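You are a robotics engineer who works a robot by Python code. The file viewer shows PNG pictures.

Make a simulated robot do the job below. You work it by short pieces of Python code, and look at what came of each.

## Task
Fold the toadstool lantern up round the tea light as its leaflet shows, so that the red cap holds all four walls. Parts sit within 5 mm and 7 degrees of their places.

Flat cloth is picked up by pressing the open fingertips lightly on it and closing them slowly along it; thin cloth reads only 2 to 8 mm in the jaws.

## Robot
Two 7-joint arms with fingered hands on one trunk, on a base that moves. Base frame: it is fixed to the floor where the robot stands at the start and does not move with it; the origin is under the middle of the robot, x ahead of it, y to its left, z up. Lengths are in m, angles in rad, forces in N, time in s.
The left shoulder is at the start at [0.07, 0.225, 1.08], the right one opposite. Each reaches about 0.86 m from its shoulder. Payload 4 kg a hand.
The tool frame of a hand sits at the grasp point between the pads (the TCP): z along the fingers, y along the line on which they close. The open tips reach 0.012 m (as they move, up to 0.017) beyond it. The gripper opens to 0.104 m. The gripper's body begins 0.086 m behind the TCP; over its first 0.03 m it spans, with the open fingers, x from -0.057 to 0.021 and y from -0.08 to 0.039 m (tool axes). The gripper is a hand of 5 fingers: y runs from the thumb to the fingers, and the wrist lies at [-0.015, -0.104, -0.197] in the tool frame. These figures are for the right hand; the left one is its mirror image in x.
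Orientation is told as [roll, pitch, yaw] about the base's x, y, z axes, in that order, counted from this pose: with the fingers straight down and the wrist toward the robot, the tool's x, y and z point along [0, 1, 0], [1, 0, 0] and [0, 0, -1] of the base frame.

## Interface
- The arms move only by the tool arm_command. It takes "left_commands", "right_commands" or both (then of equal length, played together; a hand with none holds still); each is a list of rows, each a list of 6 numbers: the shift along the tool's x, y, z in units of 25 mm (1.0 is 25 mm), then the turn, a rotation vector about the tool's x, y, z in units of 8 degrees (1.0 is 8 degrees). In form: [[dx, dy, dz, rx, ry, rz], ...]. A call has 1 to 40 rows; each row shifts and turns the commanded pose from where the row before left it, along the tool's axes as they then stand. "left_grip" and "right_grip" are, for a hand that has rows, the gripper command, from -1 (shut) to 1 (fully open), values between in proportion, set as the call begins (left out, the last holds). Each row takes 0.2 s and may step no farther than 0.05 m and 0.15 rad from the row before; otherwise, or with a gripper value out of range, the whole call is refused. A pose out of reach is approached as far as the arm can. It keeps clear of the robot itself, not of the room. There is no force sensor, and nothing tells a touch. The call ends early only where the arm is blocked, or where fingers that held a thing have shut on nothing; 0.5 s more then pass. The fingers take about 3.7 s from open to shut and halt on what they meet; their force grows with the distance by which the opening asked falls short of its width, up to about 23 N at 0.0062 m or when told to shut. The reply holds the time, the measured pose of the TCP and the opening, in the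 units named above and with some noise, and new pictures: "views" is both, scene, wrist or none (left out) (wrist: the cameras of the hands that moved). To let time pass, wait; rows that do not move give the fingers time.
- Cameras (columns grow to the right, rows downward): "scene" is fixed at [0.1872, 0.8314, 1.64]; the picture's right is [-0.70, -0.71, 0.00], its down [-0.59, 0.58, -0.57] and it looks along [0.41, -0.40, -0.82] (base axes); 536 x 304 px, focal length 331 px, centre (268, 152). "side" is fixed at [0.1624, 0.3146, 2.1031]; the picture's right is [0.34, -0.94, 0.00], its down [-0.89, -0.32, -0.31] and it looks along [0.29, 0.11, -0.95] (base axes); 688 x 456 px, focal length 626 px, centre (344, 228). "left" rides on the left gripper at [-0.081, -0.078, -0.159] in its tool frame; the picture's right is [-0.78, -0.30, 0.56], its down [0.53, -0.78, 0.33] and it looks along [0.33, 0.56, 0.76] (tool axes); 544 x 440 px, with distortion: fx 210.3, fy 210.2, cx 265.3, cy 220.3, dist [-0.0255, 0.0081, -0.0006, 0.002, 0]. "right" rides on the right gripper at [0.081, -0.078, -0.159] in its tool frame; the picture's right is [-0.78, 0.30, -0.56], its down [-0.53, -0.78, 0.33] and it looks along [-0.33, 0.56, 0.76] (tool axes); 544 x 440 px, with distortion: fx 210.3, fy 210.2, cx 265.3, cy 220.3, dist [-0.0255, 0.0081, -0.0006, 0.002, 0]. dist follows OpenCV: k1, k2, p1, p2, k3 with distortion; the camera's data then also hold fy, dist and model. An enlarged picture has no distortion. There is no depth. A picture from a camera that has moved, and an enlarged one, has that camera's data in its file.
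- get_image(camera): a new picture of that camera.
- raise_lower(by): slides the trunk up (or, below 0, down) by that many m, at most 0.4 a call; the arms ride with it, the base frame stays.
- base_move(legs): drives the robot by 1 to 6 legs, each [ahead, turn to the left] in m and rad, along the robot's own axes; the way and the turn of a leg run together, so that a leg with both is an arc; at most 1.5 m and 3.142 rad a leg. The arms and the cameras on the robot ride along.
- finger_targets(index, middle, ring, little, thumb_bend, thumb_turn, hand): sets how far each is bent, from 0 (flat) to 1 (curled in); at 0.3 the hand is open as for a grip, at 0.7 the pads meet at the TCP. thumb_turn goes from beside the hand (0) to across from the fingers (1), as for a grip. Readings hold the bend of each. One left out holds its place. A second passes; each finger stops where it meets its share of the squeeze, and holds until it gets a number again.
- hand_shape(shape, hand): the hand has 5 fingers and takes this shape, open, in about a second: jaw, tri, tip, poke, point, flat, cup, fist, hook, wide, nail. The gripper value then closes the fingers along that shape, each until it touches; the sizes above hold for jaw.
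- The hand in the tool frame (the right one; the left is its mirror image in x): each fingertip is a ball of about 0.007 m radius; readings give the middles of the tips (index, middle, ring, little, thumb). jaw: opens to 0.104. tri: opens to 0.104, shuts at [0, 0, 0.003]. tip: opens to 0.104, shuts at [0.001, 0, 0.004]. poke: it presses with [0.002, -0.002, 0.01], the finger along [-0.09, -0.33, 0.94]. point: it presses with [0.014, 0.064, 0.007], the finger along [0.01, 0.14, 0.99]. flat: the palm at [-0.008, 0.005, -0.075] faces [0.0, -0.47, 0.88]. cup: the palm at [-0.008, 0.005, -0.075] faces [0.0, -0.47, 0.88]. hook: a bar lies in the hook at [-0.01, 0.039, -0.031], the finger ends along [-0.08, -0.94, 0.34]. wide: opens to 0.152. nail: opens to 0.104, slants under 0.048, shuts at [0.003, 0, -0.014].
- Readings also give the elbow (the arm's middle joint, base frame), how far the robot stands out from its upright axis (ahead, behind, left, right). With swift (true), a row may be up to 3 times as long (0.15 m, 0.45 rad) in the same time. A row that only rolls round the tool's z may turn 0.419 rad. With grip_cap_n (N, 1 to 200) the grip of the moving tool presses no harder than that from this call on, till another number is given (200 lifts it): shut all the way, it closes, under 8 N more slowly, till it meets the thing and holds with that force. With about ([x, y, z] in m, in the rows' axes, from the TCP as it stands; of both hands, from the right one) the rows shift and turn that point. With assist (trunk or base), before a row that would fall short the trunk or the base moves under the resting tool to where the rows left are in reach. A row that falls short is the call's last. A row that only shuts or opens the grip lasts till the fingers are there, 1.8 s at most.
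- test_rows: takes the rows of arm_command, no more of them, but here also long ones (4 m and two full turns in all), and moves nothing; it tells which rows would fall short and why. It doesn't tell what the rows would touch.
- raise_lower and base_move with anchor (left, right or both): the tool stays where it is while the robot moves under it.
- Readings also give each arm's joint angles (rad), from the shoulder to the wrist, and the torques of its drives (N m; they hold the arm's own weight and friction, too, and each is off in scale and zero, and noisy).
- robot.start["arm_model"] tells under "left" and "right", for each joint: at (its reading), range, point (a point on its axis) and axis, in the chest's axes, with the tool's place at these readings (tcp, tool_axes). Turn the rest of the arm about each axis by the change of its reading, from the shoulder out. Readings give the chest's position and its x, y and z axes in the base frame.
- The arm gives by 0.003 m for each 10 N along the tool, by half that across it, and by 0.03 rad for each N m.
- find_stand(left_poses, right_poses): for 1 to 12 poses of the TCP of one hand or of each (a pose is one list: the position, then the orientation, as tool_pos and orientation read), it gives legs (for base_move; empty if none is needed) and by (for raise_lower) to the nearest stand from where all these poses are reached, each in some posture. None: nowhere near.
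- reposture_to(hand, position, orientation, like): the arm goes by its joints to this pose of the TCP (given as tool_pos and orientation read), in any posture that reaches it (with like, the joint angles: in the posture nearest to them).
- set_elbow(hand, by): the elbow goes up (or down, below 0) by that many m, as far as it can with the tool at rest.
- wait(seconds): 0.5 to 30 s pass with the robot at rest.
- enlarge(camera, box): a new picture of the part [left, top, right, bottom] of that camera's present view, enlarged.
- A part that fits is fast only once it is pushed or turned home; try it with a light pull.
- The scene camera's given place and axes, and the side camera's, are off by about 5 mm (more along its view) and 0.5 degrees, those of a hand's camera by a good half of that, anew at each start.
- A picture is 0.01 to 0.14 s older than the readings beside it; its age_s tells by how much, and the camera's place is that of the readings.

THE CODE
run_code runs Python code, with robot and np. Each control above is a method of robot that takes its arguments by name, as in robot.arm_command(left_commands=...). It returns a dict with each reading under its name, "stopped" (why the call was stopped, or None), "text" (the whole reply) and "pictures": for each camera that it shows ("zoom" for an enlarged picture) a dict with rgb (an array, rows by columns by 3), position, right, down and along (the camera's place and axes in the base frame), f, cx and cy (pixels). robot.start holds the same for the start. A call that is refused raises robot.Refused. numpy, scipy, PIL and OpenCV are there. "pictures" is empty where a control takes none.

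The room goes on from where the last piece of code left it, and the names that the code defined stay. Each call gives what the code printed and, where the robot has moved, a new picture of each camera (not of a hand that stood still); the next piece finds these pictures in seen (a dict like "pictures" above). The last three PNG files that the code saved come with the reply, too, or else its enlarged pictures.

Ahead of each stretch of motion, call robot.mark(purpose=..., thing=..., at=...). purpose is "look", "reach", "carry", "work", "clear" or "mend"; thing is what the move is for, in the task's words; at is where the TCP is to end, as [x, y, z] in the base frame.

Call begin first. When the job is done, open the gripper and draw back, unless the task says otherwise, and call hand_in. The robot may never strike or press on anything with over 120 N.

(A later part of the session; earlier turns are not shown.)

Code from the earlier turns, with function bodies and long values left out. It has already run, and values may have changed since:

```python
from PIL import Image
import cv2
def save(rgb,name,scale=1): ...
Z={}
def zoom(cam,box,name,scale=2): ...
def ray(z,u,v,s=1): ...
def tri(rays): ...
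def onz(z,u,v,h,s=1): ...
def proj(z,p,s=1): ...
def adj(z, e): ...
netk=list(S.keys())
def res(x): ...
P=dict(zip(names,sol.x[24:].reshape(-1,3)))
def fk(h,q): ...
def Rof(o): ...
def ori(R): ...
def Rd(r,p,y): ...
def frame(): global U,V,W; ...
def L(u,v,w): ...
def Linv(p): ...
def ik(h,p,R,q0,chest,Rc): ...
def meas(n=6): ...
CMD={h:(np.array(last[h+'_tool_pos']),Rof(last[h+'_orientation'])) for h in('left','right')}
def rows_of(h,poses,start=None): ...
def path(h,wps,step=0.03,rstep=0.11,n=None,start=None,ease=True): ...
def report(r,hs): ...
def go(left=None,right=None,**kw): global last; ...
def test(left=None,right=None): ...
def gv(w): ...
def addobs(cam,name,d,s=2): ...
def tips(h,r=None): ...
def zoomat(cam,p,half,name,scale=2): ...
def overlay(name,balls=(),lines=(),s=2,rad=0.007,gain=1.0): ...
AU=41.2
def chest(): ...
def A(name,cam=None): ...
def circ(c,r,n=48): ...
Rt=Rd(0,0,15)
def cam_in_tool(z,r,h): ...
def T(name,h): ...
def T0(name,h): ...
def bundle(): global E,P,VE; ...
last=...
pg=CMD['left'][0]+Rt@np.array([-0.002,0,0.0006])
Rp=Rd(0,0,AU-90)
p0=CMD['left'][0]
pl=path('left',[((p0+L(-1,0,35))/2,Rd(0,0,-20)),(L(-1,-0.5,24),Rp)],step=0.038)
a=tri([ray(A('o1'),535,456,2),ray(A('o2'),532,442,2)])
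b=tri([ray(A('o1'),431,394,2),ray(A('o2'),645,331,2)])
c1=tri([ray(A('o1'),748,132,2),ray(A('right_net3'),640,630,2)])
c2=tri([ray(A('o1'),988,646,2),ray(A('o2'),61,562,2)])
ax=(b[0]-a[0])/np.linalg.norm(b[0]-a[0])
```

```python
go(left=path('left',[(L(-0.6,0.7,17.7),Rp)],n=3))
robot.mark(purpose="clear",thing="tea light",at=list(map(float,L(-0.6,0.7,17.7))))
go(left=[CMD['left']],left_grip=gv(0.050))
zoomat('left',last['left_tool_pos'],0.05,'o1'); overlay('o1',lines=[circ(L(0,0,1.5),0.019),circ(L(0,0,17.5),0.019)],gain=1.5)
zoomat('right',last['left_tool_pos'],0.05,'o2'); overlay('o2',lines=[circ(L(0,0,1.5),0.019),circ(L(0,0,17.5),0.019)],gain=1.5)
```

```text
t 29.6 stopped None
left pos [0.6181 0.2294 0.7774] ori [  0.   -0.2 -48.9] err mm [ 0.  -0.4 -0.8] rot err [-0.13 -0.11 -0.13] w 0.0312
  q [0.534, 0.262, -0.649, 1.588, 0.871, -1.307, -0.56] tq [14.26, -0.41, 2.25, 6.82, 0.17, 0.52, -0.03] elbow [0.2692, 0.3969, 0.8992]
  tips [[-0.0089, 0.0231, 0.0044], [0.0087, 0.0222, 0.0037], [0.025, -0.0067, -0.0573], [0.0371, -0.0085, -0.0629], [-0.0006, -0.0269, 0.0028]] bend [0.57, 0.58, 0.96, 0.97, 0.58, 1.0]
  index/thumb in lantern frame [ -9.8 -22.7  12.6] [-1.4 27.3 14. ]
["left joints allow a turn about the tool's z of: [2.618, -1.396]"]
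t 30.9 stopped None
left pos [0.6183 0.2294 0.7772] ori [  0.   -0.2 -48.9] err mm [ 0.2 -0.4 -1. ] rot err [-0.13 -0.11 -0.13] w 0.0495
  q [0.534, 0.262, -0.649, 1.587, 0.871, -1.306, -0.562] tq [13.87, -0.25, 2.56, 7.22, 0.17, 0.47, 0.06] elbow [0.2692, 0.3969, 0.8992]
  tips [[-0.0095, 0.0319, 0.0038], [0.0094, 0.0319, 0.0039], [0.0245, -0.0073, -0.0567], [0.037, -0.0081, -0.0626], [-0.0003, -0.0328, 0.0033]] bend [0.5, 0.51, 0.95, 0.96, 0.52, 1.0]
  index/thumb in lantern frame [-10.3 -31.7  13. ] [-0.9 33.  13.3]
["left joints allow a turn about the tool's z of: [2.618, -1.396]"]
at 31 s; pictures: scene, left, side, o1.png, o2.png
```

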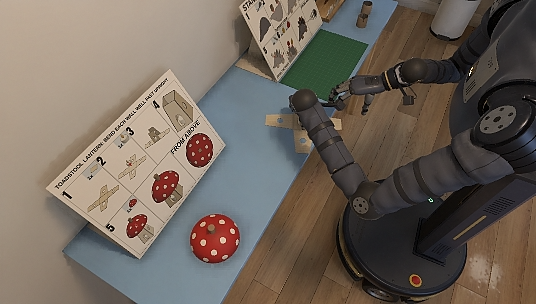

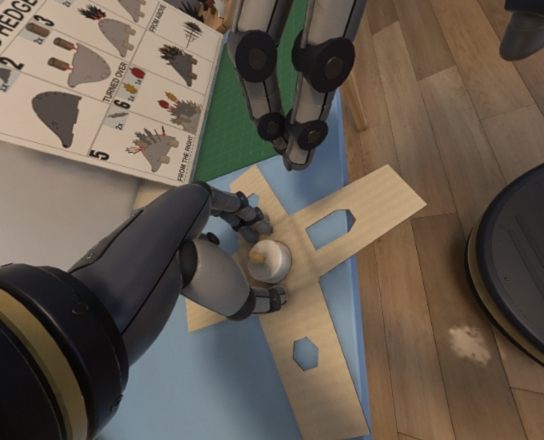

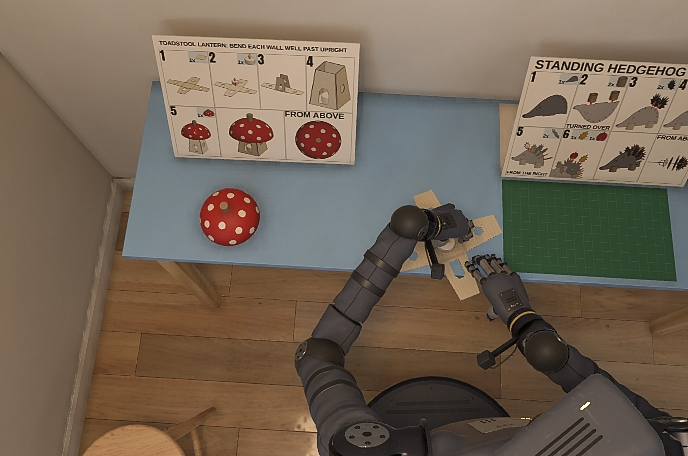

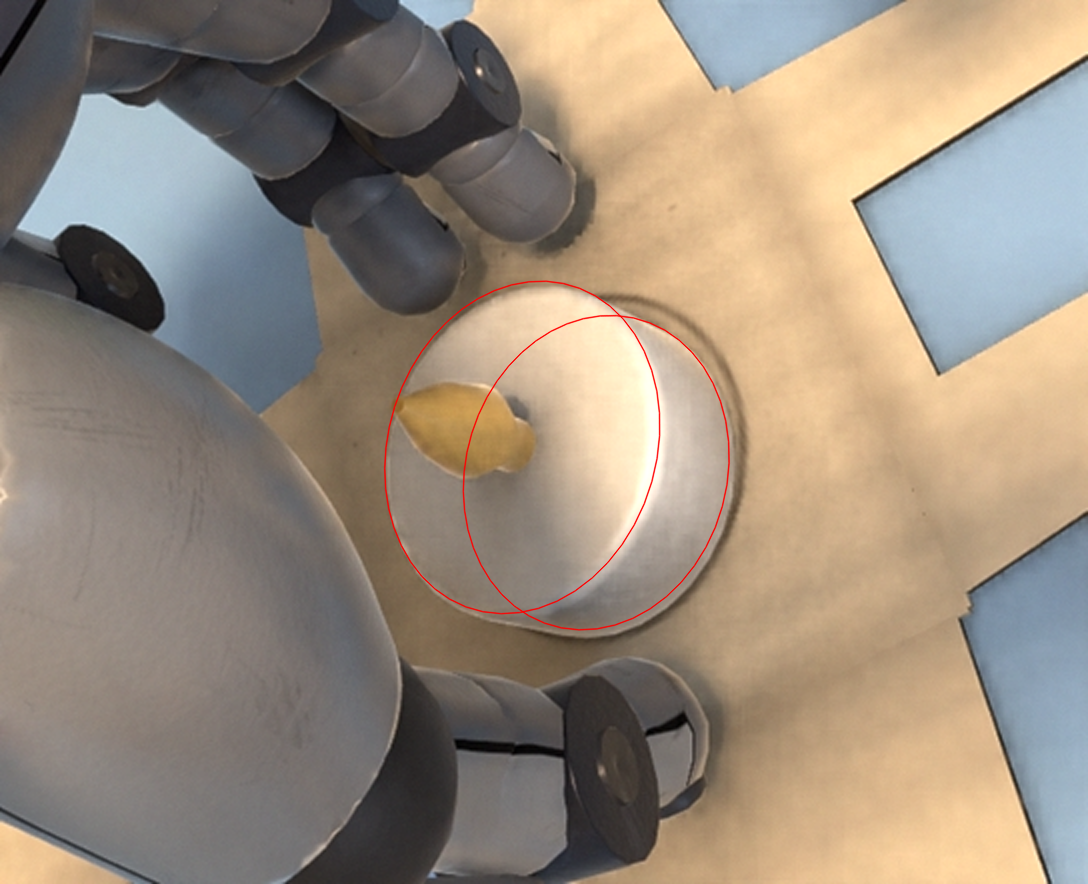

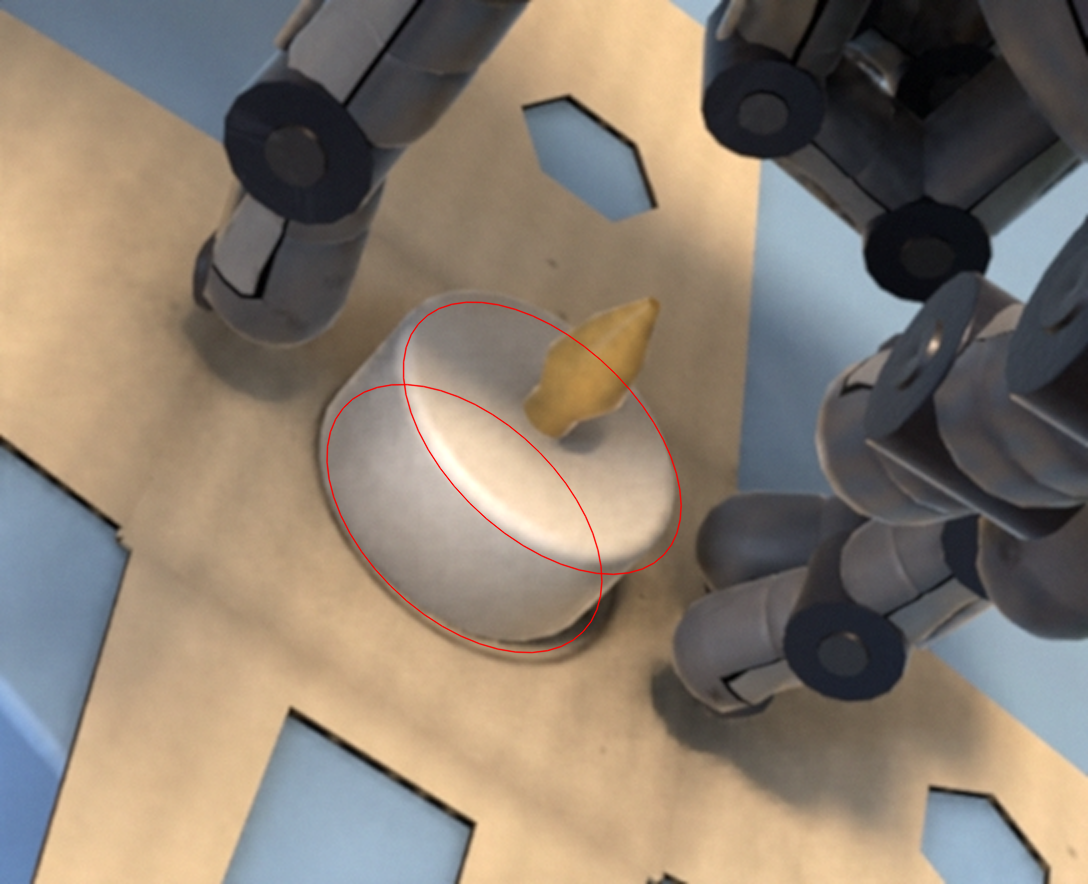

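```python
pl1=path('left',[(L(-0.6,1,40),Rp),(L(0,8,56),Rp)],n=4)
pl2=path('left',[(L(1,60,56),Rp),(L(3,106,34),Rp),(L(3,109.5,15),Rp)],n=8,start=pl1[-1])+[(L(3,109.5,13),Rp),(L(3,109.5,11.5),Rp)]
pr=path('right',[(L(-142,0,12),Rd(0,-33,AU))],n=14)
test(left=pl1+pl2,right=pr)
```

```text
14 rows: every row is in reach
left fingertips at the last pose, as now bent (base frame): [[0.563, 0.284, 0.768], [0.577, 0.296, 0.768], [0.563, 0.336, 0.828], [0.572, 0.345, 0.834], [0.527, 0.339, 0.769]]
right fingertips at the last pose, as now bent (base frame): [[0.546, 0.174, 0.802], [0.558, 0.162, 0.801], [0.568, 0.148, 0.805], [0.569, 0.128, 0.82], [0.476, 0.104, 0.739]]
at 31 s; pictures: scene, side
```

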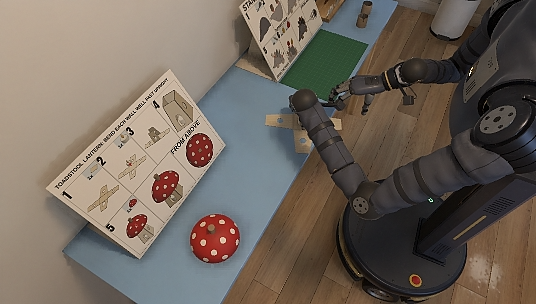

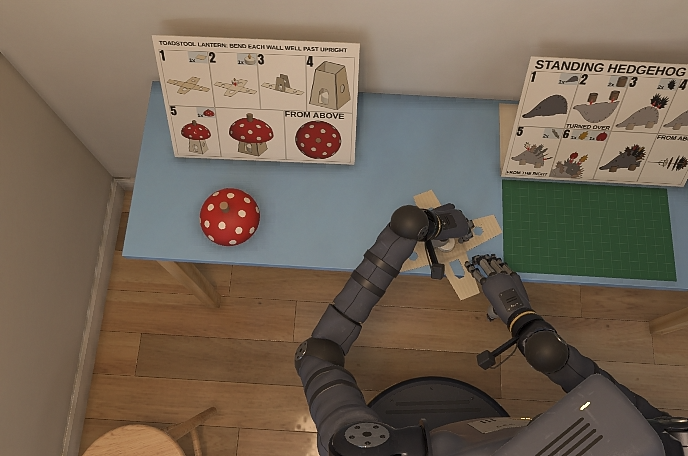

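```python
robot.mark(purpose="reach",thing="door wall of the lantern",at=list(map(float,pr[-1][0])))
last=robot.hand_shape(shape='nail',hand='right')
pl2=path('left',[(L(1,60,56),Rp),(L(3,106,34),Rp),(L(3,109.5,15.5),Rp)],n=10,start=pl1[-1])
go(left=pl1,right=pr[:4],right_grip=gv(0.040))
go(left=pl2,right=pr[4:],left_grip=gv(0.0125))
zoomat('left',last['right_tool_pos'],0.045,'o1'); overlay('o1',tips('right')[[0,4]],gain=1.7)
zoomat('right',last['right_tool_pos'],0.05,'o2'); overlay('o2',tips('right')[[0,4]],gain=1.7)
zoomat('right',last['left_tool_pos'],0.035,'o3'); overlay('o3',tips('left')[[0,1,4]],gain=1.7)
```

```text
t 33.1 stopped None
left pos [0.6144 0.236  0.8135] ori [  0.1   0.1 -48.8] err mm [ 0.7  0.3 -3. ] rot err [ 0.12 -0.05  0.04] w 0.0497
  q [0.567, 0.284, -0.627, 1.669, 0.899, -1.388, -0.506] tq [15.16, -1.23, 2.63, 6.86, 0.15, 0.49, 0.01] elbow [0.2722, 0.4071, 0.9107]
  tips [[-0.0095, 0.0319, 0.0038], [0.0094, 0.0319, 0.0039], [0.0245, -0.0073, -0.0567], [0.037, -0.0081, -0.0626], [-0.0003, -0.0328, 0.0033]] bend [0.5, 0.51, 0.95, 0.96, 0.52, 1.0]
  index/thumb in lantern frame [ -8.8 -24.1  49.1] [ 0.4 40.6 49.7]
right pos [0.5183 0.1346 0.8232] ori [  0.1 -21.4  41.2] err mm [-0.3 -2.2 -0.8] rot err [-0.09  0.26  0.04] w 0.0433
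  q [-0.04, 0.438, -0.841, 2.346, -0.332, -1.138, 0.672] tq [4.87, -1.89, 1.4, 4.76, -0.63, 0.96, 0.06] elbow [0.3406, -0.2758, 0.8679]
  tips [[0.0026, 0.0228, -0.0151], [-0.0094, -0.0035, -0.048], [-0.0255, -0.0077, -0.0552], [-0.0372, -0.0073, -0.0614], [0.0001, -0.0284, -0.0106]] bend [0.7, 0.94, 0.96, 0.97, 0.38, 1.0]
  index/thumb in lantern frame [-122.7   -2.7   85.1] [-168.7   -5.1   62.2]
["left joints allow a turn about the tool's z of: [2.793, -1.571]", "right joints allow a turn about the tool's z of: [0.873, -5.585]"]
t 35.6 stopped None
left pos [0.549  0.3137 0.777 ] ori [  0.1  -0.1 -49. ] err mm [-0.1 -0.4  1. ] rot err [-0.05 -0.12 -0.19] w 0.0112
  q [0.374, 0.496, -0.496, 1.775, 1.023, -1.332, -0.665] tq [12.1, 3.36, 3.22, 7.46, 0.25, 0.38, 0.05] elbow [0.1915, 0.4441, 0.9039]
  tips [[-0.0081, 0.0133, 0.0041], [0.0089, 0.0132, 0.004], [0.0245, -0.0073, -0.0567], [0.037, -0.0081, -0.0626], [-0.0004, -0.0149, 0.0046]] bend [0.65, 0.65, 0.95, 0.96, 0.66, 1.0]
  index/thumb in lantern frame [-5.5 96.  12.4] [  2.3 124.2  11.9]
right pos [0.5122 0.1367 0.7734] ori [  0.1 -32.8  41.4] err mm [0.  0.5 0.9] rot err [-0.08  0.16  0.26] w 0.0406
  q [-0.251, 0.447, -0.803, 2.155, -0.754, -0.695, 0.942] tq [2.53, -2.23, 1.02, 5.18, -0.52, 0.85, 0.0] elbow [0.2827, -0.3022, 0.8736]
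  tips [[0.0012, 0.0274, -0.014], [-0.009, -0.0045, -0.0472], [-0.0254, -0.0066, -0.055], [-0.0366, -0.008, -0.0616], [0.0011, -0.028, -0.0148]] bend [0.64, 0.93, 0.95, 0.96, 0.43, 1.0]
  index/thumb in lantern frame [-126.2    1.6   39.5] [-173.2    1.3   10.2]
["left joints allow a turn about the tool's z of: [2.793, -1.92]", "right joints allow a turn about the tool's z of: [0.873, -2.269]"]
at 36 s; pictures: scene, right, left, side, o1.png, o2.png, o3.png
```

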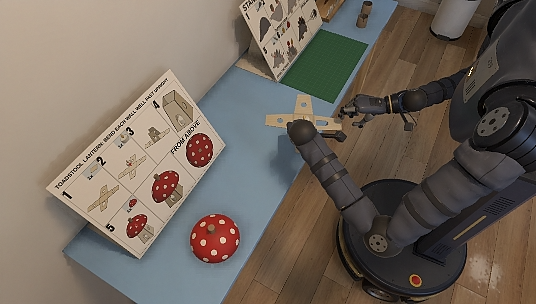

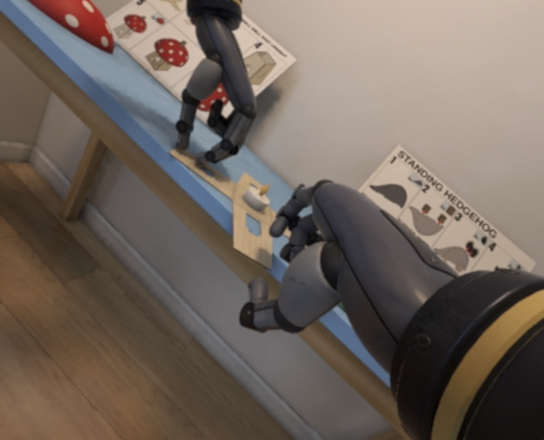

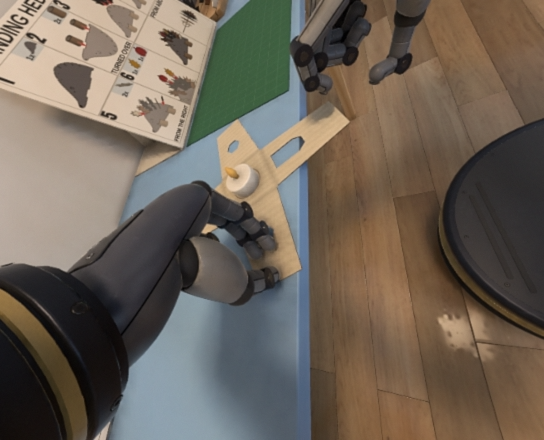

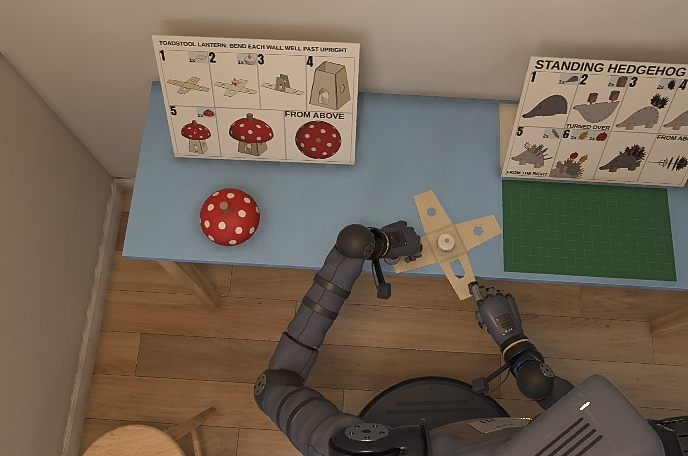

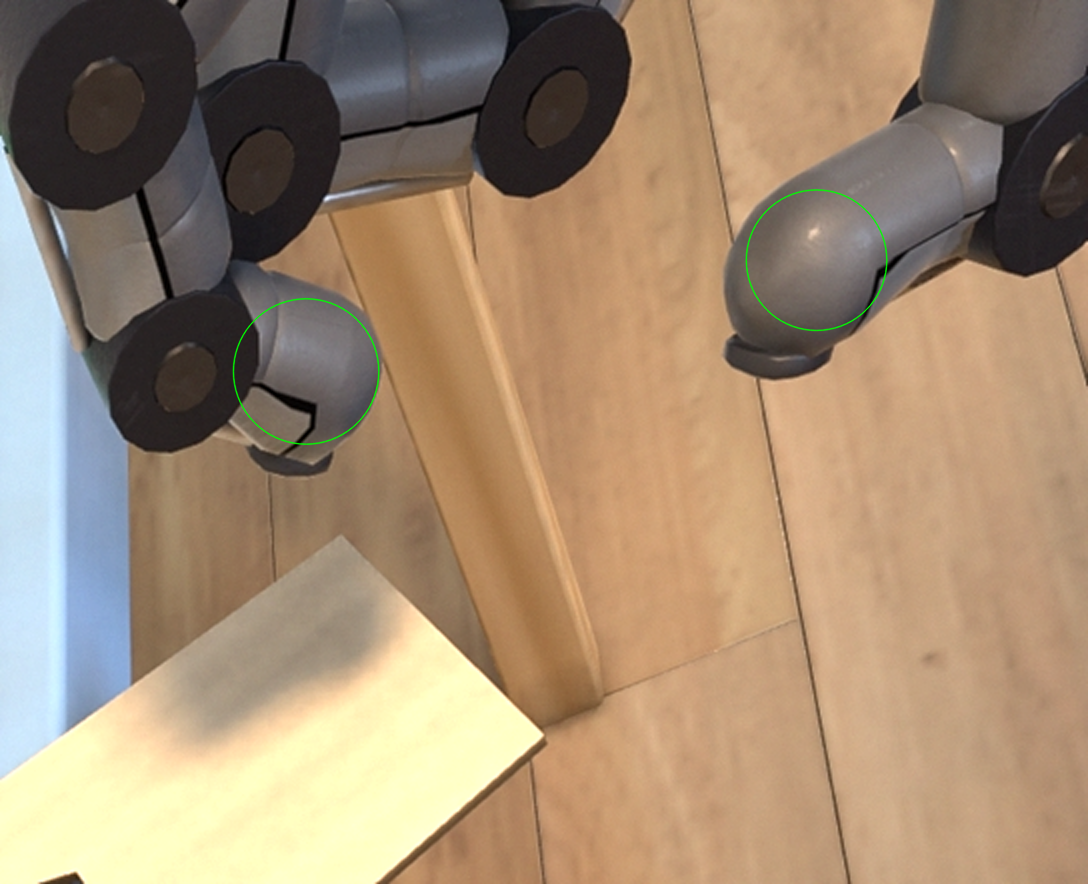

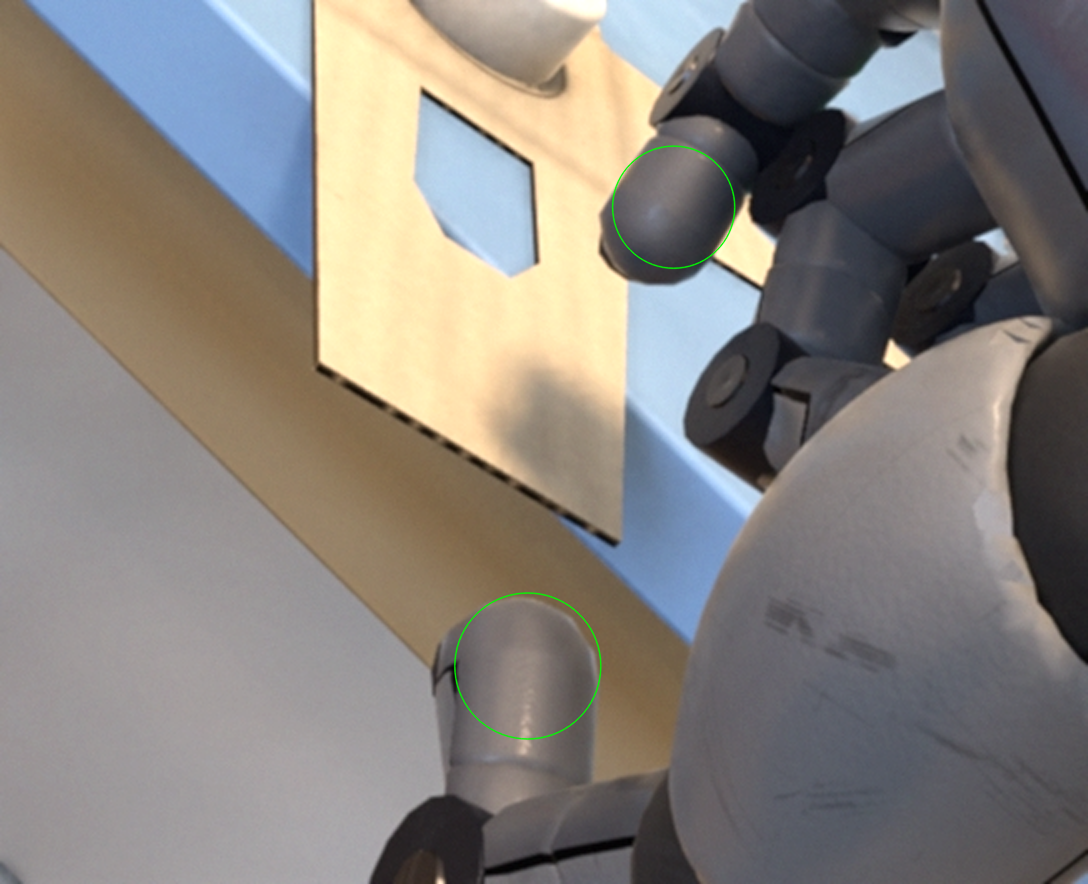

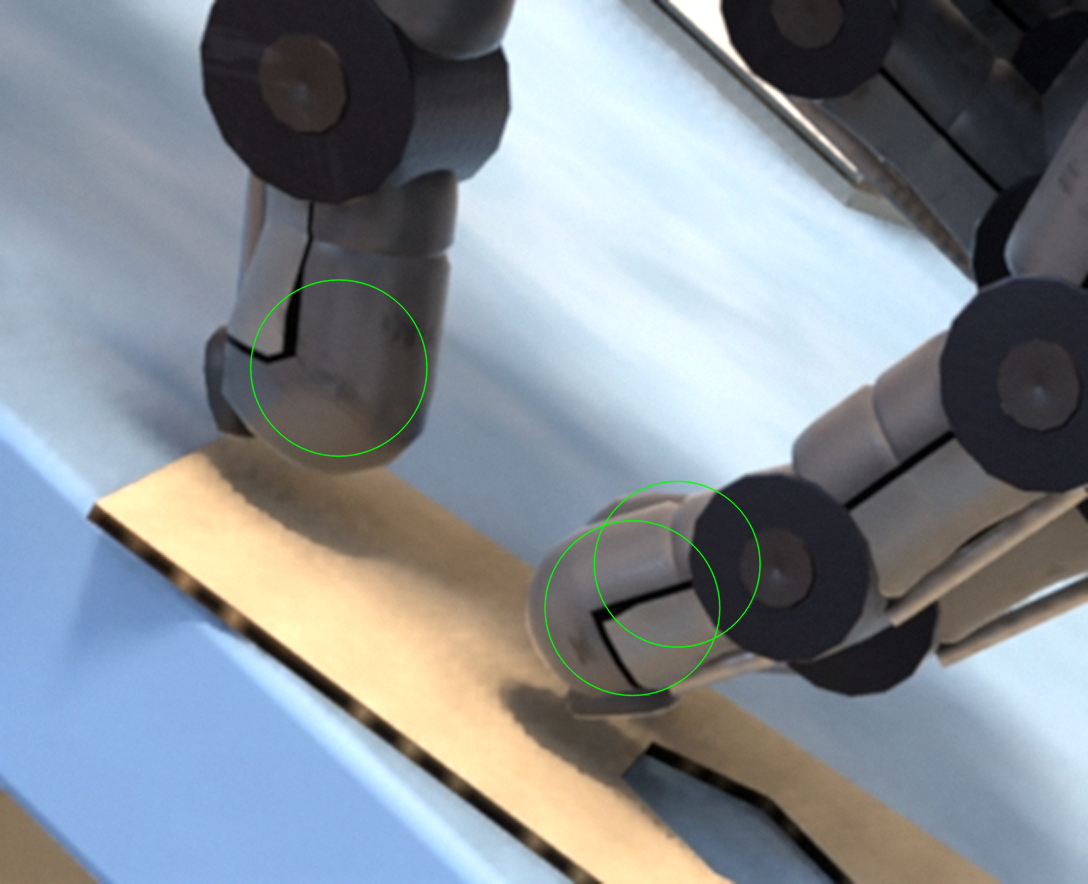

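```python
def intool(name,uv,h,x,s=2,r=None):
    r=r or last; R=Rof(r[h+'_orientation']); p=np.array(r[h+'_tool_pos']); o,d=ray(A(name),*uv,s); o=R.T@(o-p); d=R.T@d
    return ((o+d*(x/1000-o[0])/d[0])*1000).round(1)
def profile(name,h,x,out,yr=(-65,65),zr=(-75,15),ppm=9,gain=1.8,r=None):
    r=r or last; R=Rof(r[h+'_orientation']); p=np.array(r[h+'_tool_pos']); z=A(name)
    ys=np.arange(yr[0]*ppm,yr[1]*ppm)/ppm; zs=np.arange(zr[0]*ppm,zr[1]*ppm)/ppm; Y,Zz=np.meshgrid(ys,zs)
    Q=np.stack([np.full_like(Y,x),Y,Zz],-1)/1000@R.T+p-z['position']; w=Q@z['along']
    im=cv2.remap(np.clip(np.asarray(z['rgb'])*gain,0,255).astype(np.uint8),(z['cx']+z['f']*(Q@z['right'])/w).astype(np.float32),(z['cy']+z['f']*(Q@z['down'])/w).astype(np.float32),cv2.INTER_CUBIC)
    for y in range(-60,70,10):
        for zz in range(-70,20,10): cv2.drawMarker(im,(int((y-yr[0])*ppm),int((zz-zr[0])*ppm)),(255,0,0) if (y or zz) else (0,255,0),cv2.MARKER_CROSS,8,1)
    for i in (0,4):
        t=np.array(r[h+'_fingertips'][i])*1000; cv2.drawMarker(im,(int((t[1]-yr[0])*ppm),int((t[2]-zr[0])*ppm)),(0,255,255),cv2.MARKER_TILTED_CROSS,10,1)
    Image.fromarray(im).save(out)
zoomat('left',np.array(last['right_tool_pos'])+Rof(last['right_orientation'])@[0,-0.005,-0.025],0.06,'n1')
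zoomat('scene',np.array(last['right_tool_pos'])+Rof(last['right_orientation'])@[0,-0.005,-0.025],0.07,'n2')
profile('n1','right',1,'p1.png'); profile('n2','right',1,'p2.png'); profile('o3','left',-6,'p3.png',yr=(-40,45),zr=(-35,20),ppm=13)
```

```text
at 36 s; pictures: p1.png, p2.png, p3.png
```

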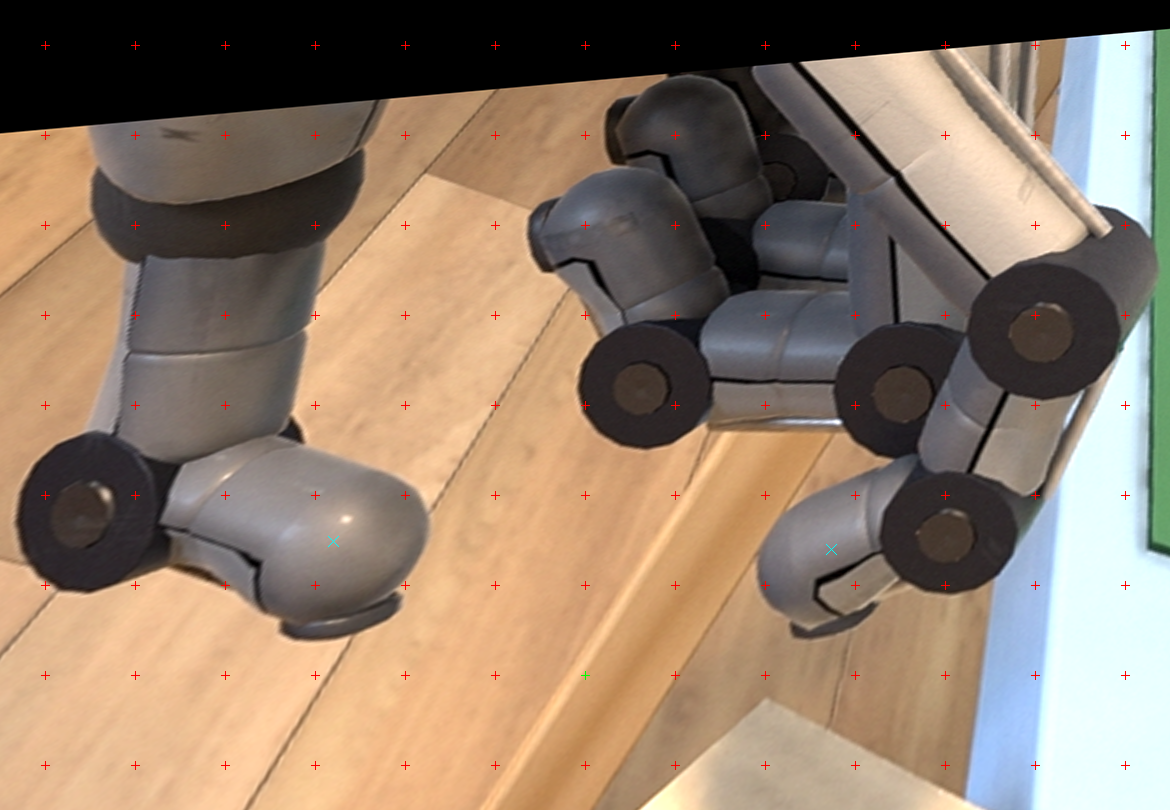

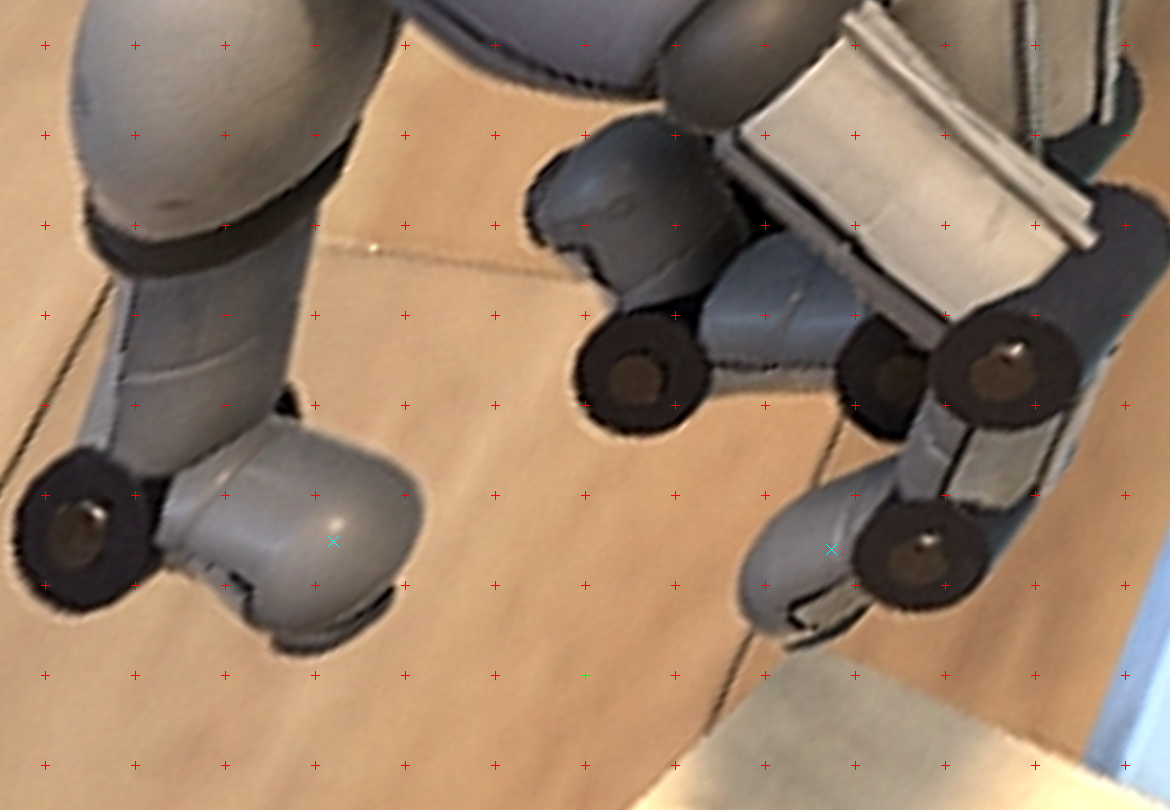

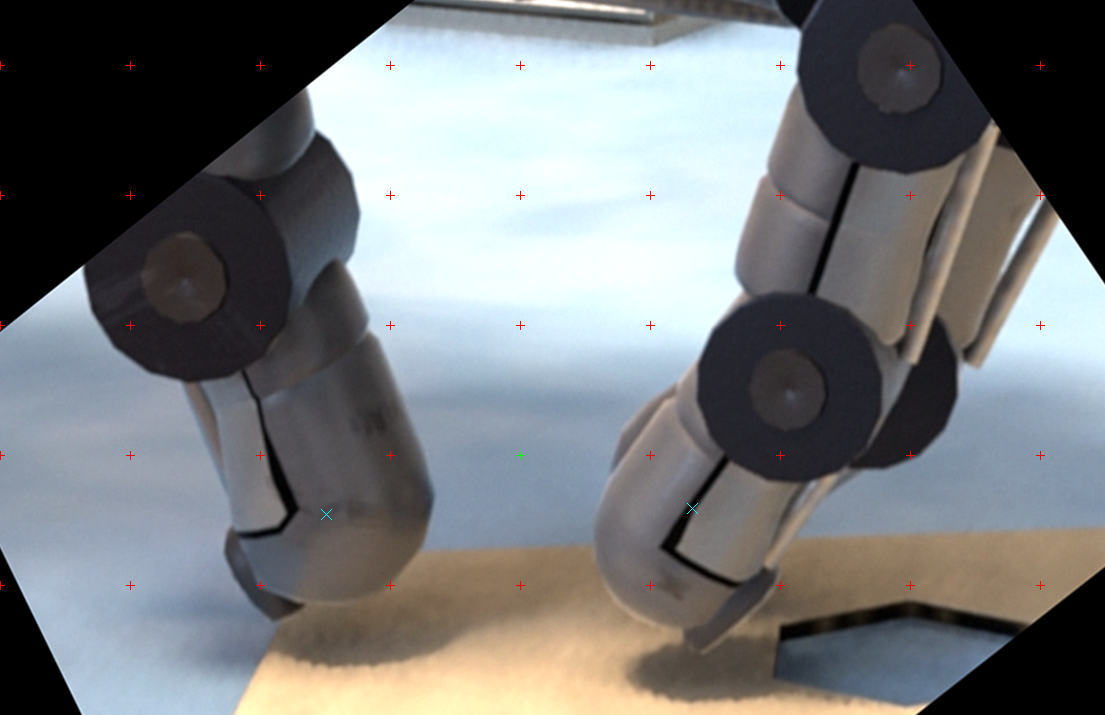

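```python
HW=34.5; WL=95.3
def tcp_for(pt,R,off): return (pt-R@np.array(off),R)
def wallpt(dirn,th,s,n,lat=0):
    # dirn: outward unit (u,v); th in degrees; n: offset on the outer face
    t=np.radians(th); rr=HW+s*np.cos(t)+n*np.sin(t); w=0.75+s*np.sin(t)-n*np.cos(t)
    return L(dirn[0]*rr-dirn[1]*lat,dirn[1]*rr+dirn[0]*lat,w)
DOOR,BACK,LEFT,RIGHT=(-1,0),(1,0),(0,1),(0,-1)
def wall_outline(d,th): return [wallpt(d,th,0,0,-34),wallpt(d,th,WL,0,-22.8),wallpt(d,th,WL,0,22.8),wallpt(d,th,0,0,34),wallpt(d,th,0,0,-34)]
THUMB=[0.0011,-0.028,-0.0148]; INDEX=[0.0012,0.0274,-0.014]
Rdoor=Rd(0,-33,AU)
pr=path('right',[tcp_for(L(-152,0,-10),Rdoor,THUMB),tcp_for(L(-121,0,-13),Rdoor,THUMB)],n=6)
pl=path('left',[(L(3,109.5,10.8),Rp)],n=6)
arc=[tcp_for(wallpt(DOOR,th,84,9.2),Rdoor,THUMB) for th in (2,8,16,26,37,48,59,70,81,91,100,107,111,113)]
t=test(left=pl,right=pr+arc)
if 'every row is in reach' in t:
    robot.mark(purpose="reach",thing="door wall of the lantern",at=list(map(float,pr[-1][0])))
    go(left=pl,right=pr)
    zoomat('left',L(-90,0,10),0.07,'o1'); overlay('o1',tips('right')[[0,4]],[wall_outline(DOOR,0)],gain=1.5)
    zoomat('right',last['left_tool_pos'],0.035,'o3'); overlay('o3',tips('left')[[0,1,4]],[wall_outline(LEFT,0)],gain=1.7)
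```

```text
20 rows: every row is in reach
left fingertips at the last pose, as now bent (base frame): [[0.552, 0.299, 0.767], [0.564, 0.31, 0.767], [0.563, 0.336, 0.827], [0.572, 0.344, 0.833], [0.539, 0.325, 0.767]]
right fingertips at the last pose, as now bent (base frame): [[0.646, 0.253, 0.871], [0.62, 0.217, 0.882], [0.625, 0.2, 0.887], [0.629, 0.189, 0.893], [0.611, 0.223, 0.842]]
t 37.3 stopped None
left pos [0.5481 0.3153 0.7721] ori [  0.1  -0.2 -48.9] err mm [-1.   1.2  0.8] rot err [-0.05 -0.2  -0.07] w 0.0144
  q [0.37, 0.497, -0.497, 1.768, 1.021, -1.325, -0.672] tq [10.6, 2.38, 1.37, 5.61, -0.05, 0.22, 0.02] elbow [0.1891, 0.4449, 0.9046]
  tips [[-0.0081, 0.0133, 0.0041], [0.0085, 0.0115, 0.0028], [0.0245, -0.0073, -0.0567], [0.037, -0.0081, -0.0626], [0.0001, -0.0131, 0.0022]] bend [0.65, 0.66, 0.95, 0.96, 0.64, 1.0]
  index/thumb in lantern frame [-5.1 97.8  7.5] [  3.2 124.2   9.4]
right pos [0.5523 0.1674 0.7508] ori [  0.1 -32.7  41.4] err mm [-0.1 -2.5  0.5] rot err [-0.15  0.25  0.26] w 0.0406
  q [-0.108, 0.374, -0.806, 1.986, -0.684, -0.658, 0.937] tq [4.73, -3.22, 1.56, 5.05, -0.62, 0.85, 0.05] elbow [0.314, -0.2613, 0.8605]
  tips [[0.0012, 0.0274, -0.014], [-0.009, -0.0045, -0.0472], [-0.0254, -0.0066, -0.055], [-0.0366, -0.008, -0.0616], [0.0011, -0.028, -0.0148]] bend [0.64, 0.93, 0.95, 0.96, 0.43, 1.0]
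  index/thumb in lantern frame [-75.7  -1.7  16.9] [-122.8   -2.   -12.4]
["left joints allow a turn about the tool's z of: [2.793, -1.92]", "right joints allow a turn about the tool's z of: [0.698, -1.92]"]
at 37 s; pictures: scene, right, left, side, o1.png, o3.png
```

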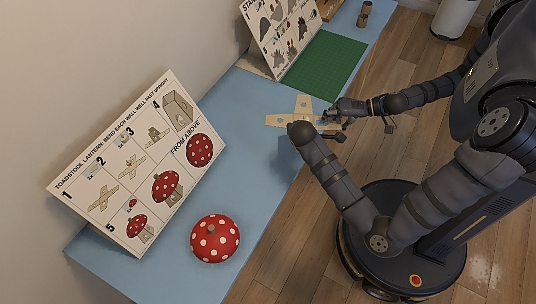

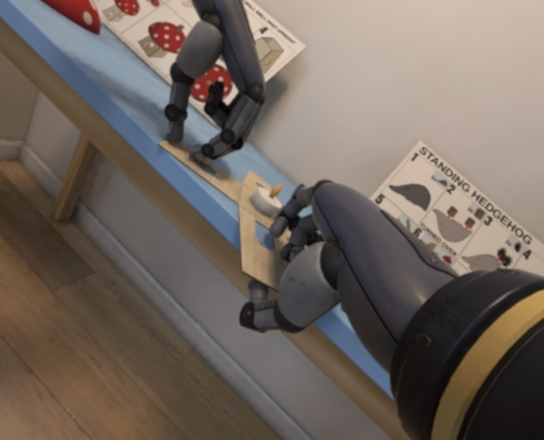

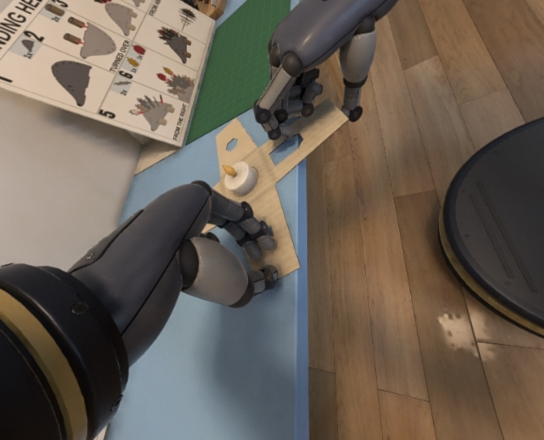

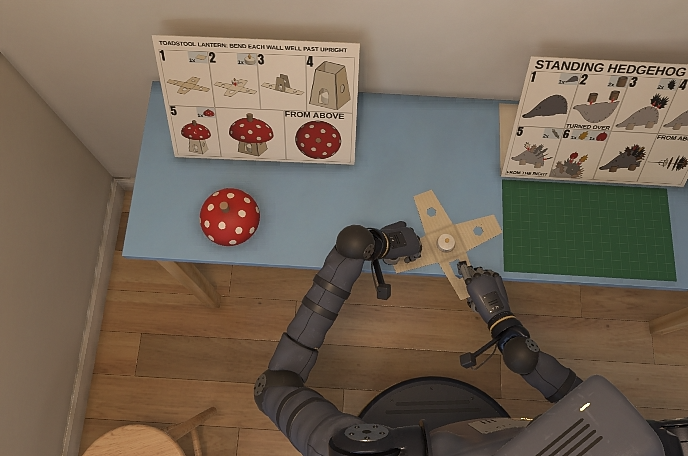

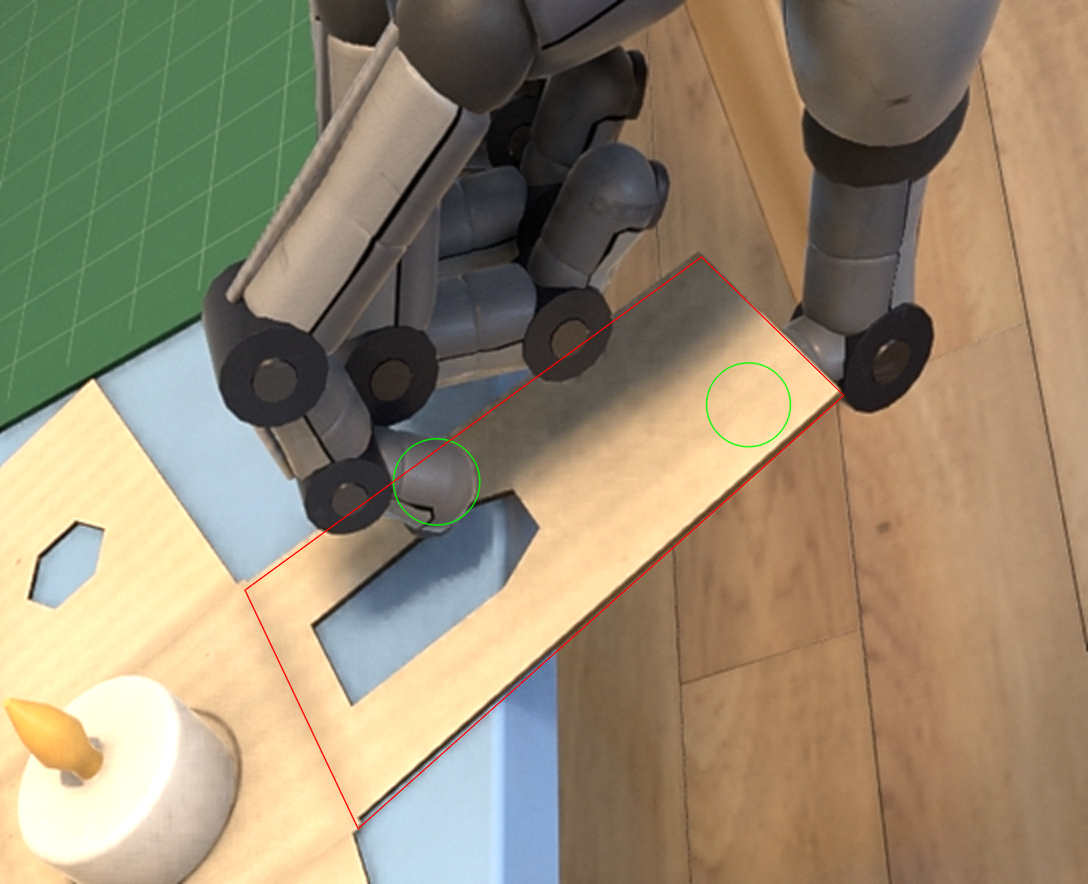

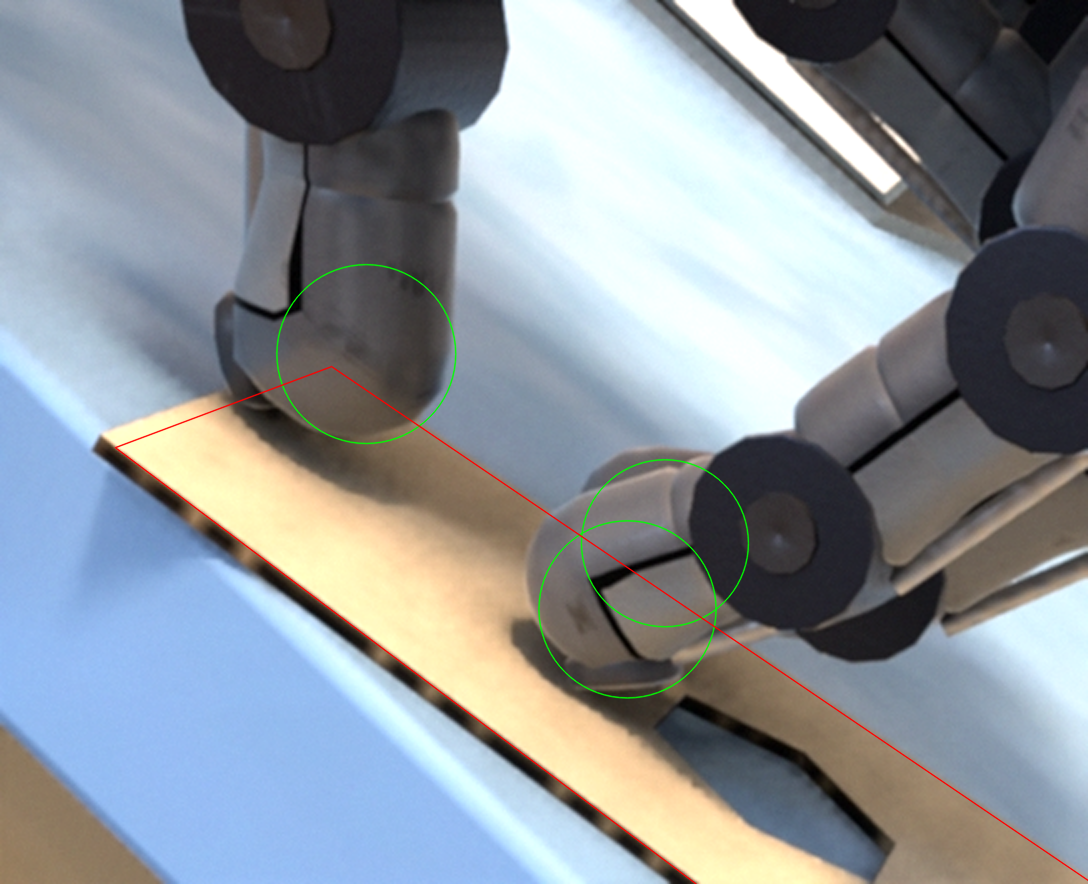

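```python
arc=[tcp_for(wallpt(DOOR,th,84,9.2,-1),Rdoor,THUMB) for th in (2,8,16,26,37,48,59,70,81,91,100,107,111,113)]
robot.mark(purpose="work",thing="door wall of the lantern",at=list(map(float,arc[-1][0])))
go(right=arc)
zoomat('left',L(-10,0,45),0.075,'o1'); overlay('o1',tips('right')[[0,4]],[wall_outline(DOOR,113)],gain=1.4)
zoomat('right',L(-10,0,45),0.075,'o2'); overlay('o2',tips('right')[[0,4]],[wall_outline(DOOR,113)],gain=1.4)
```

```text
t 38.7 stopped stopped in row 3 (left hand): the held thing left the tool; the commanded pose is now the measured one
right pos [0.5552 0.172  0.7762] ori [  0.1 -32.8  41.4] err mm [-80.  -71.7 -68.8] rot err [-0.08  0.16  0.26] w 0.0406
  q [-0.077, 0.38, -0.819, 2.054, -0.616, -0.731, 0.876] tq [5.55, -2.48, 1.54, 5.43, -0.61, 0.88, 0.03] elbow [0.3234, -0.2608, 0.8587]
  tips [[0.0012, 0.0274, -0.014], [-0.009, -0.0045, -0.0472], [-0.0254, -0.0066, -0.055], [-0.0366, -0.008, -0.0616], [0.0011, -0.028, -0.0148]] bend [0.64, 0.93, 0.95, 0.96, 0.43, 1.0]
  index/thumb in lantern frame [-70.6  -0.1  42.3] [-117.6   -0.4   13. ]
["right joints allow a turn about the tool's z of: [0.698, -1.92]", 'stopped in row 3 (left hand): the held thing left the tool; the commanded pose is now the measured one']
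at 39 s; pictures: scene, right, side, o1.png, o2.png
```

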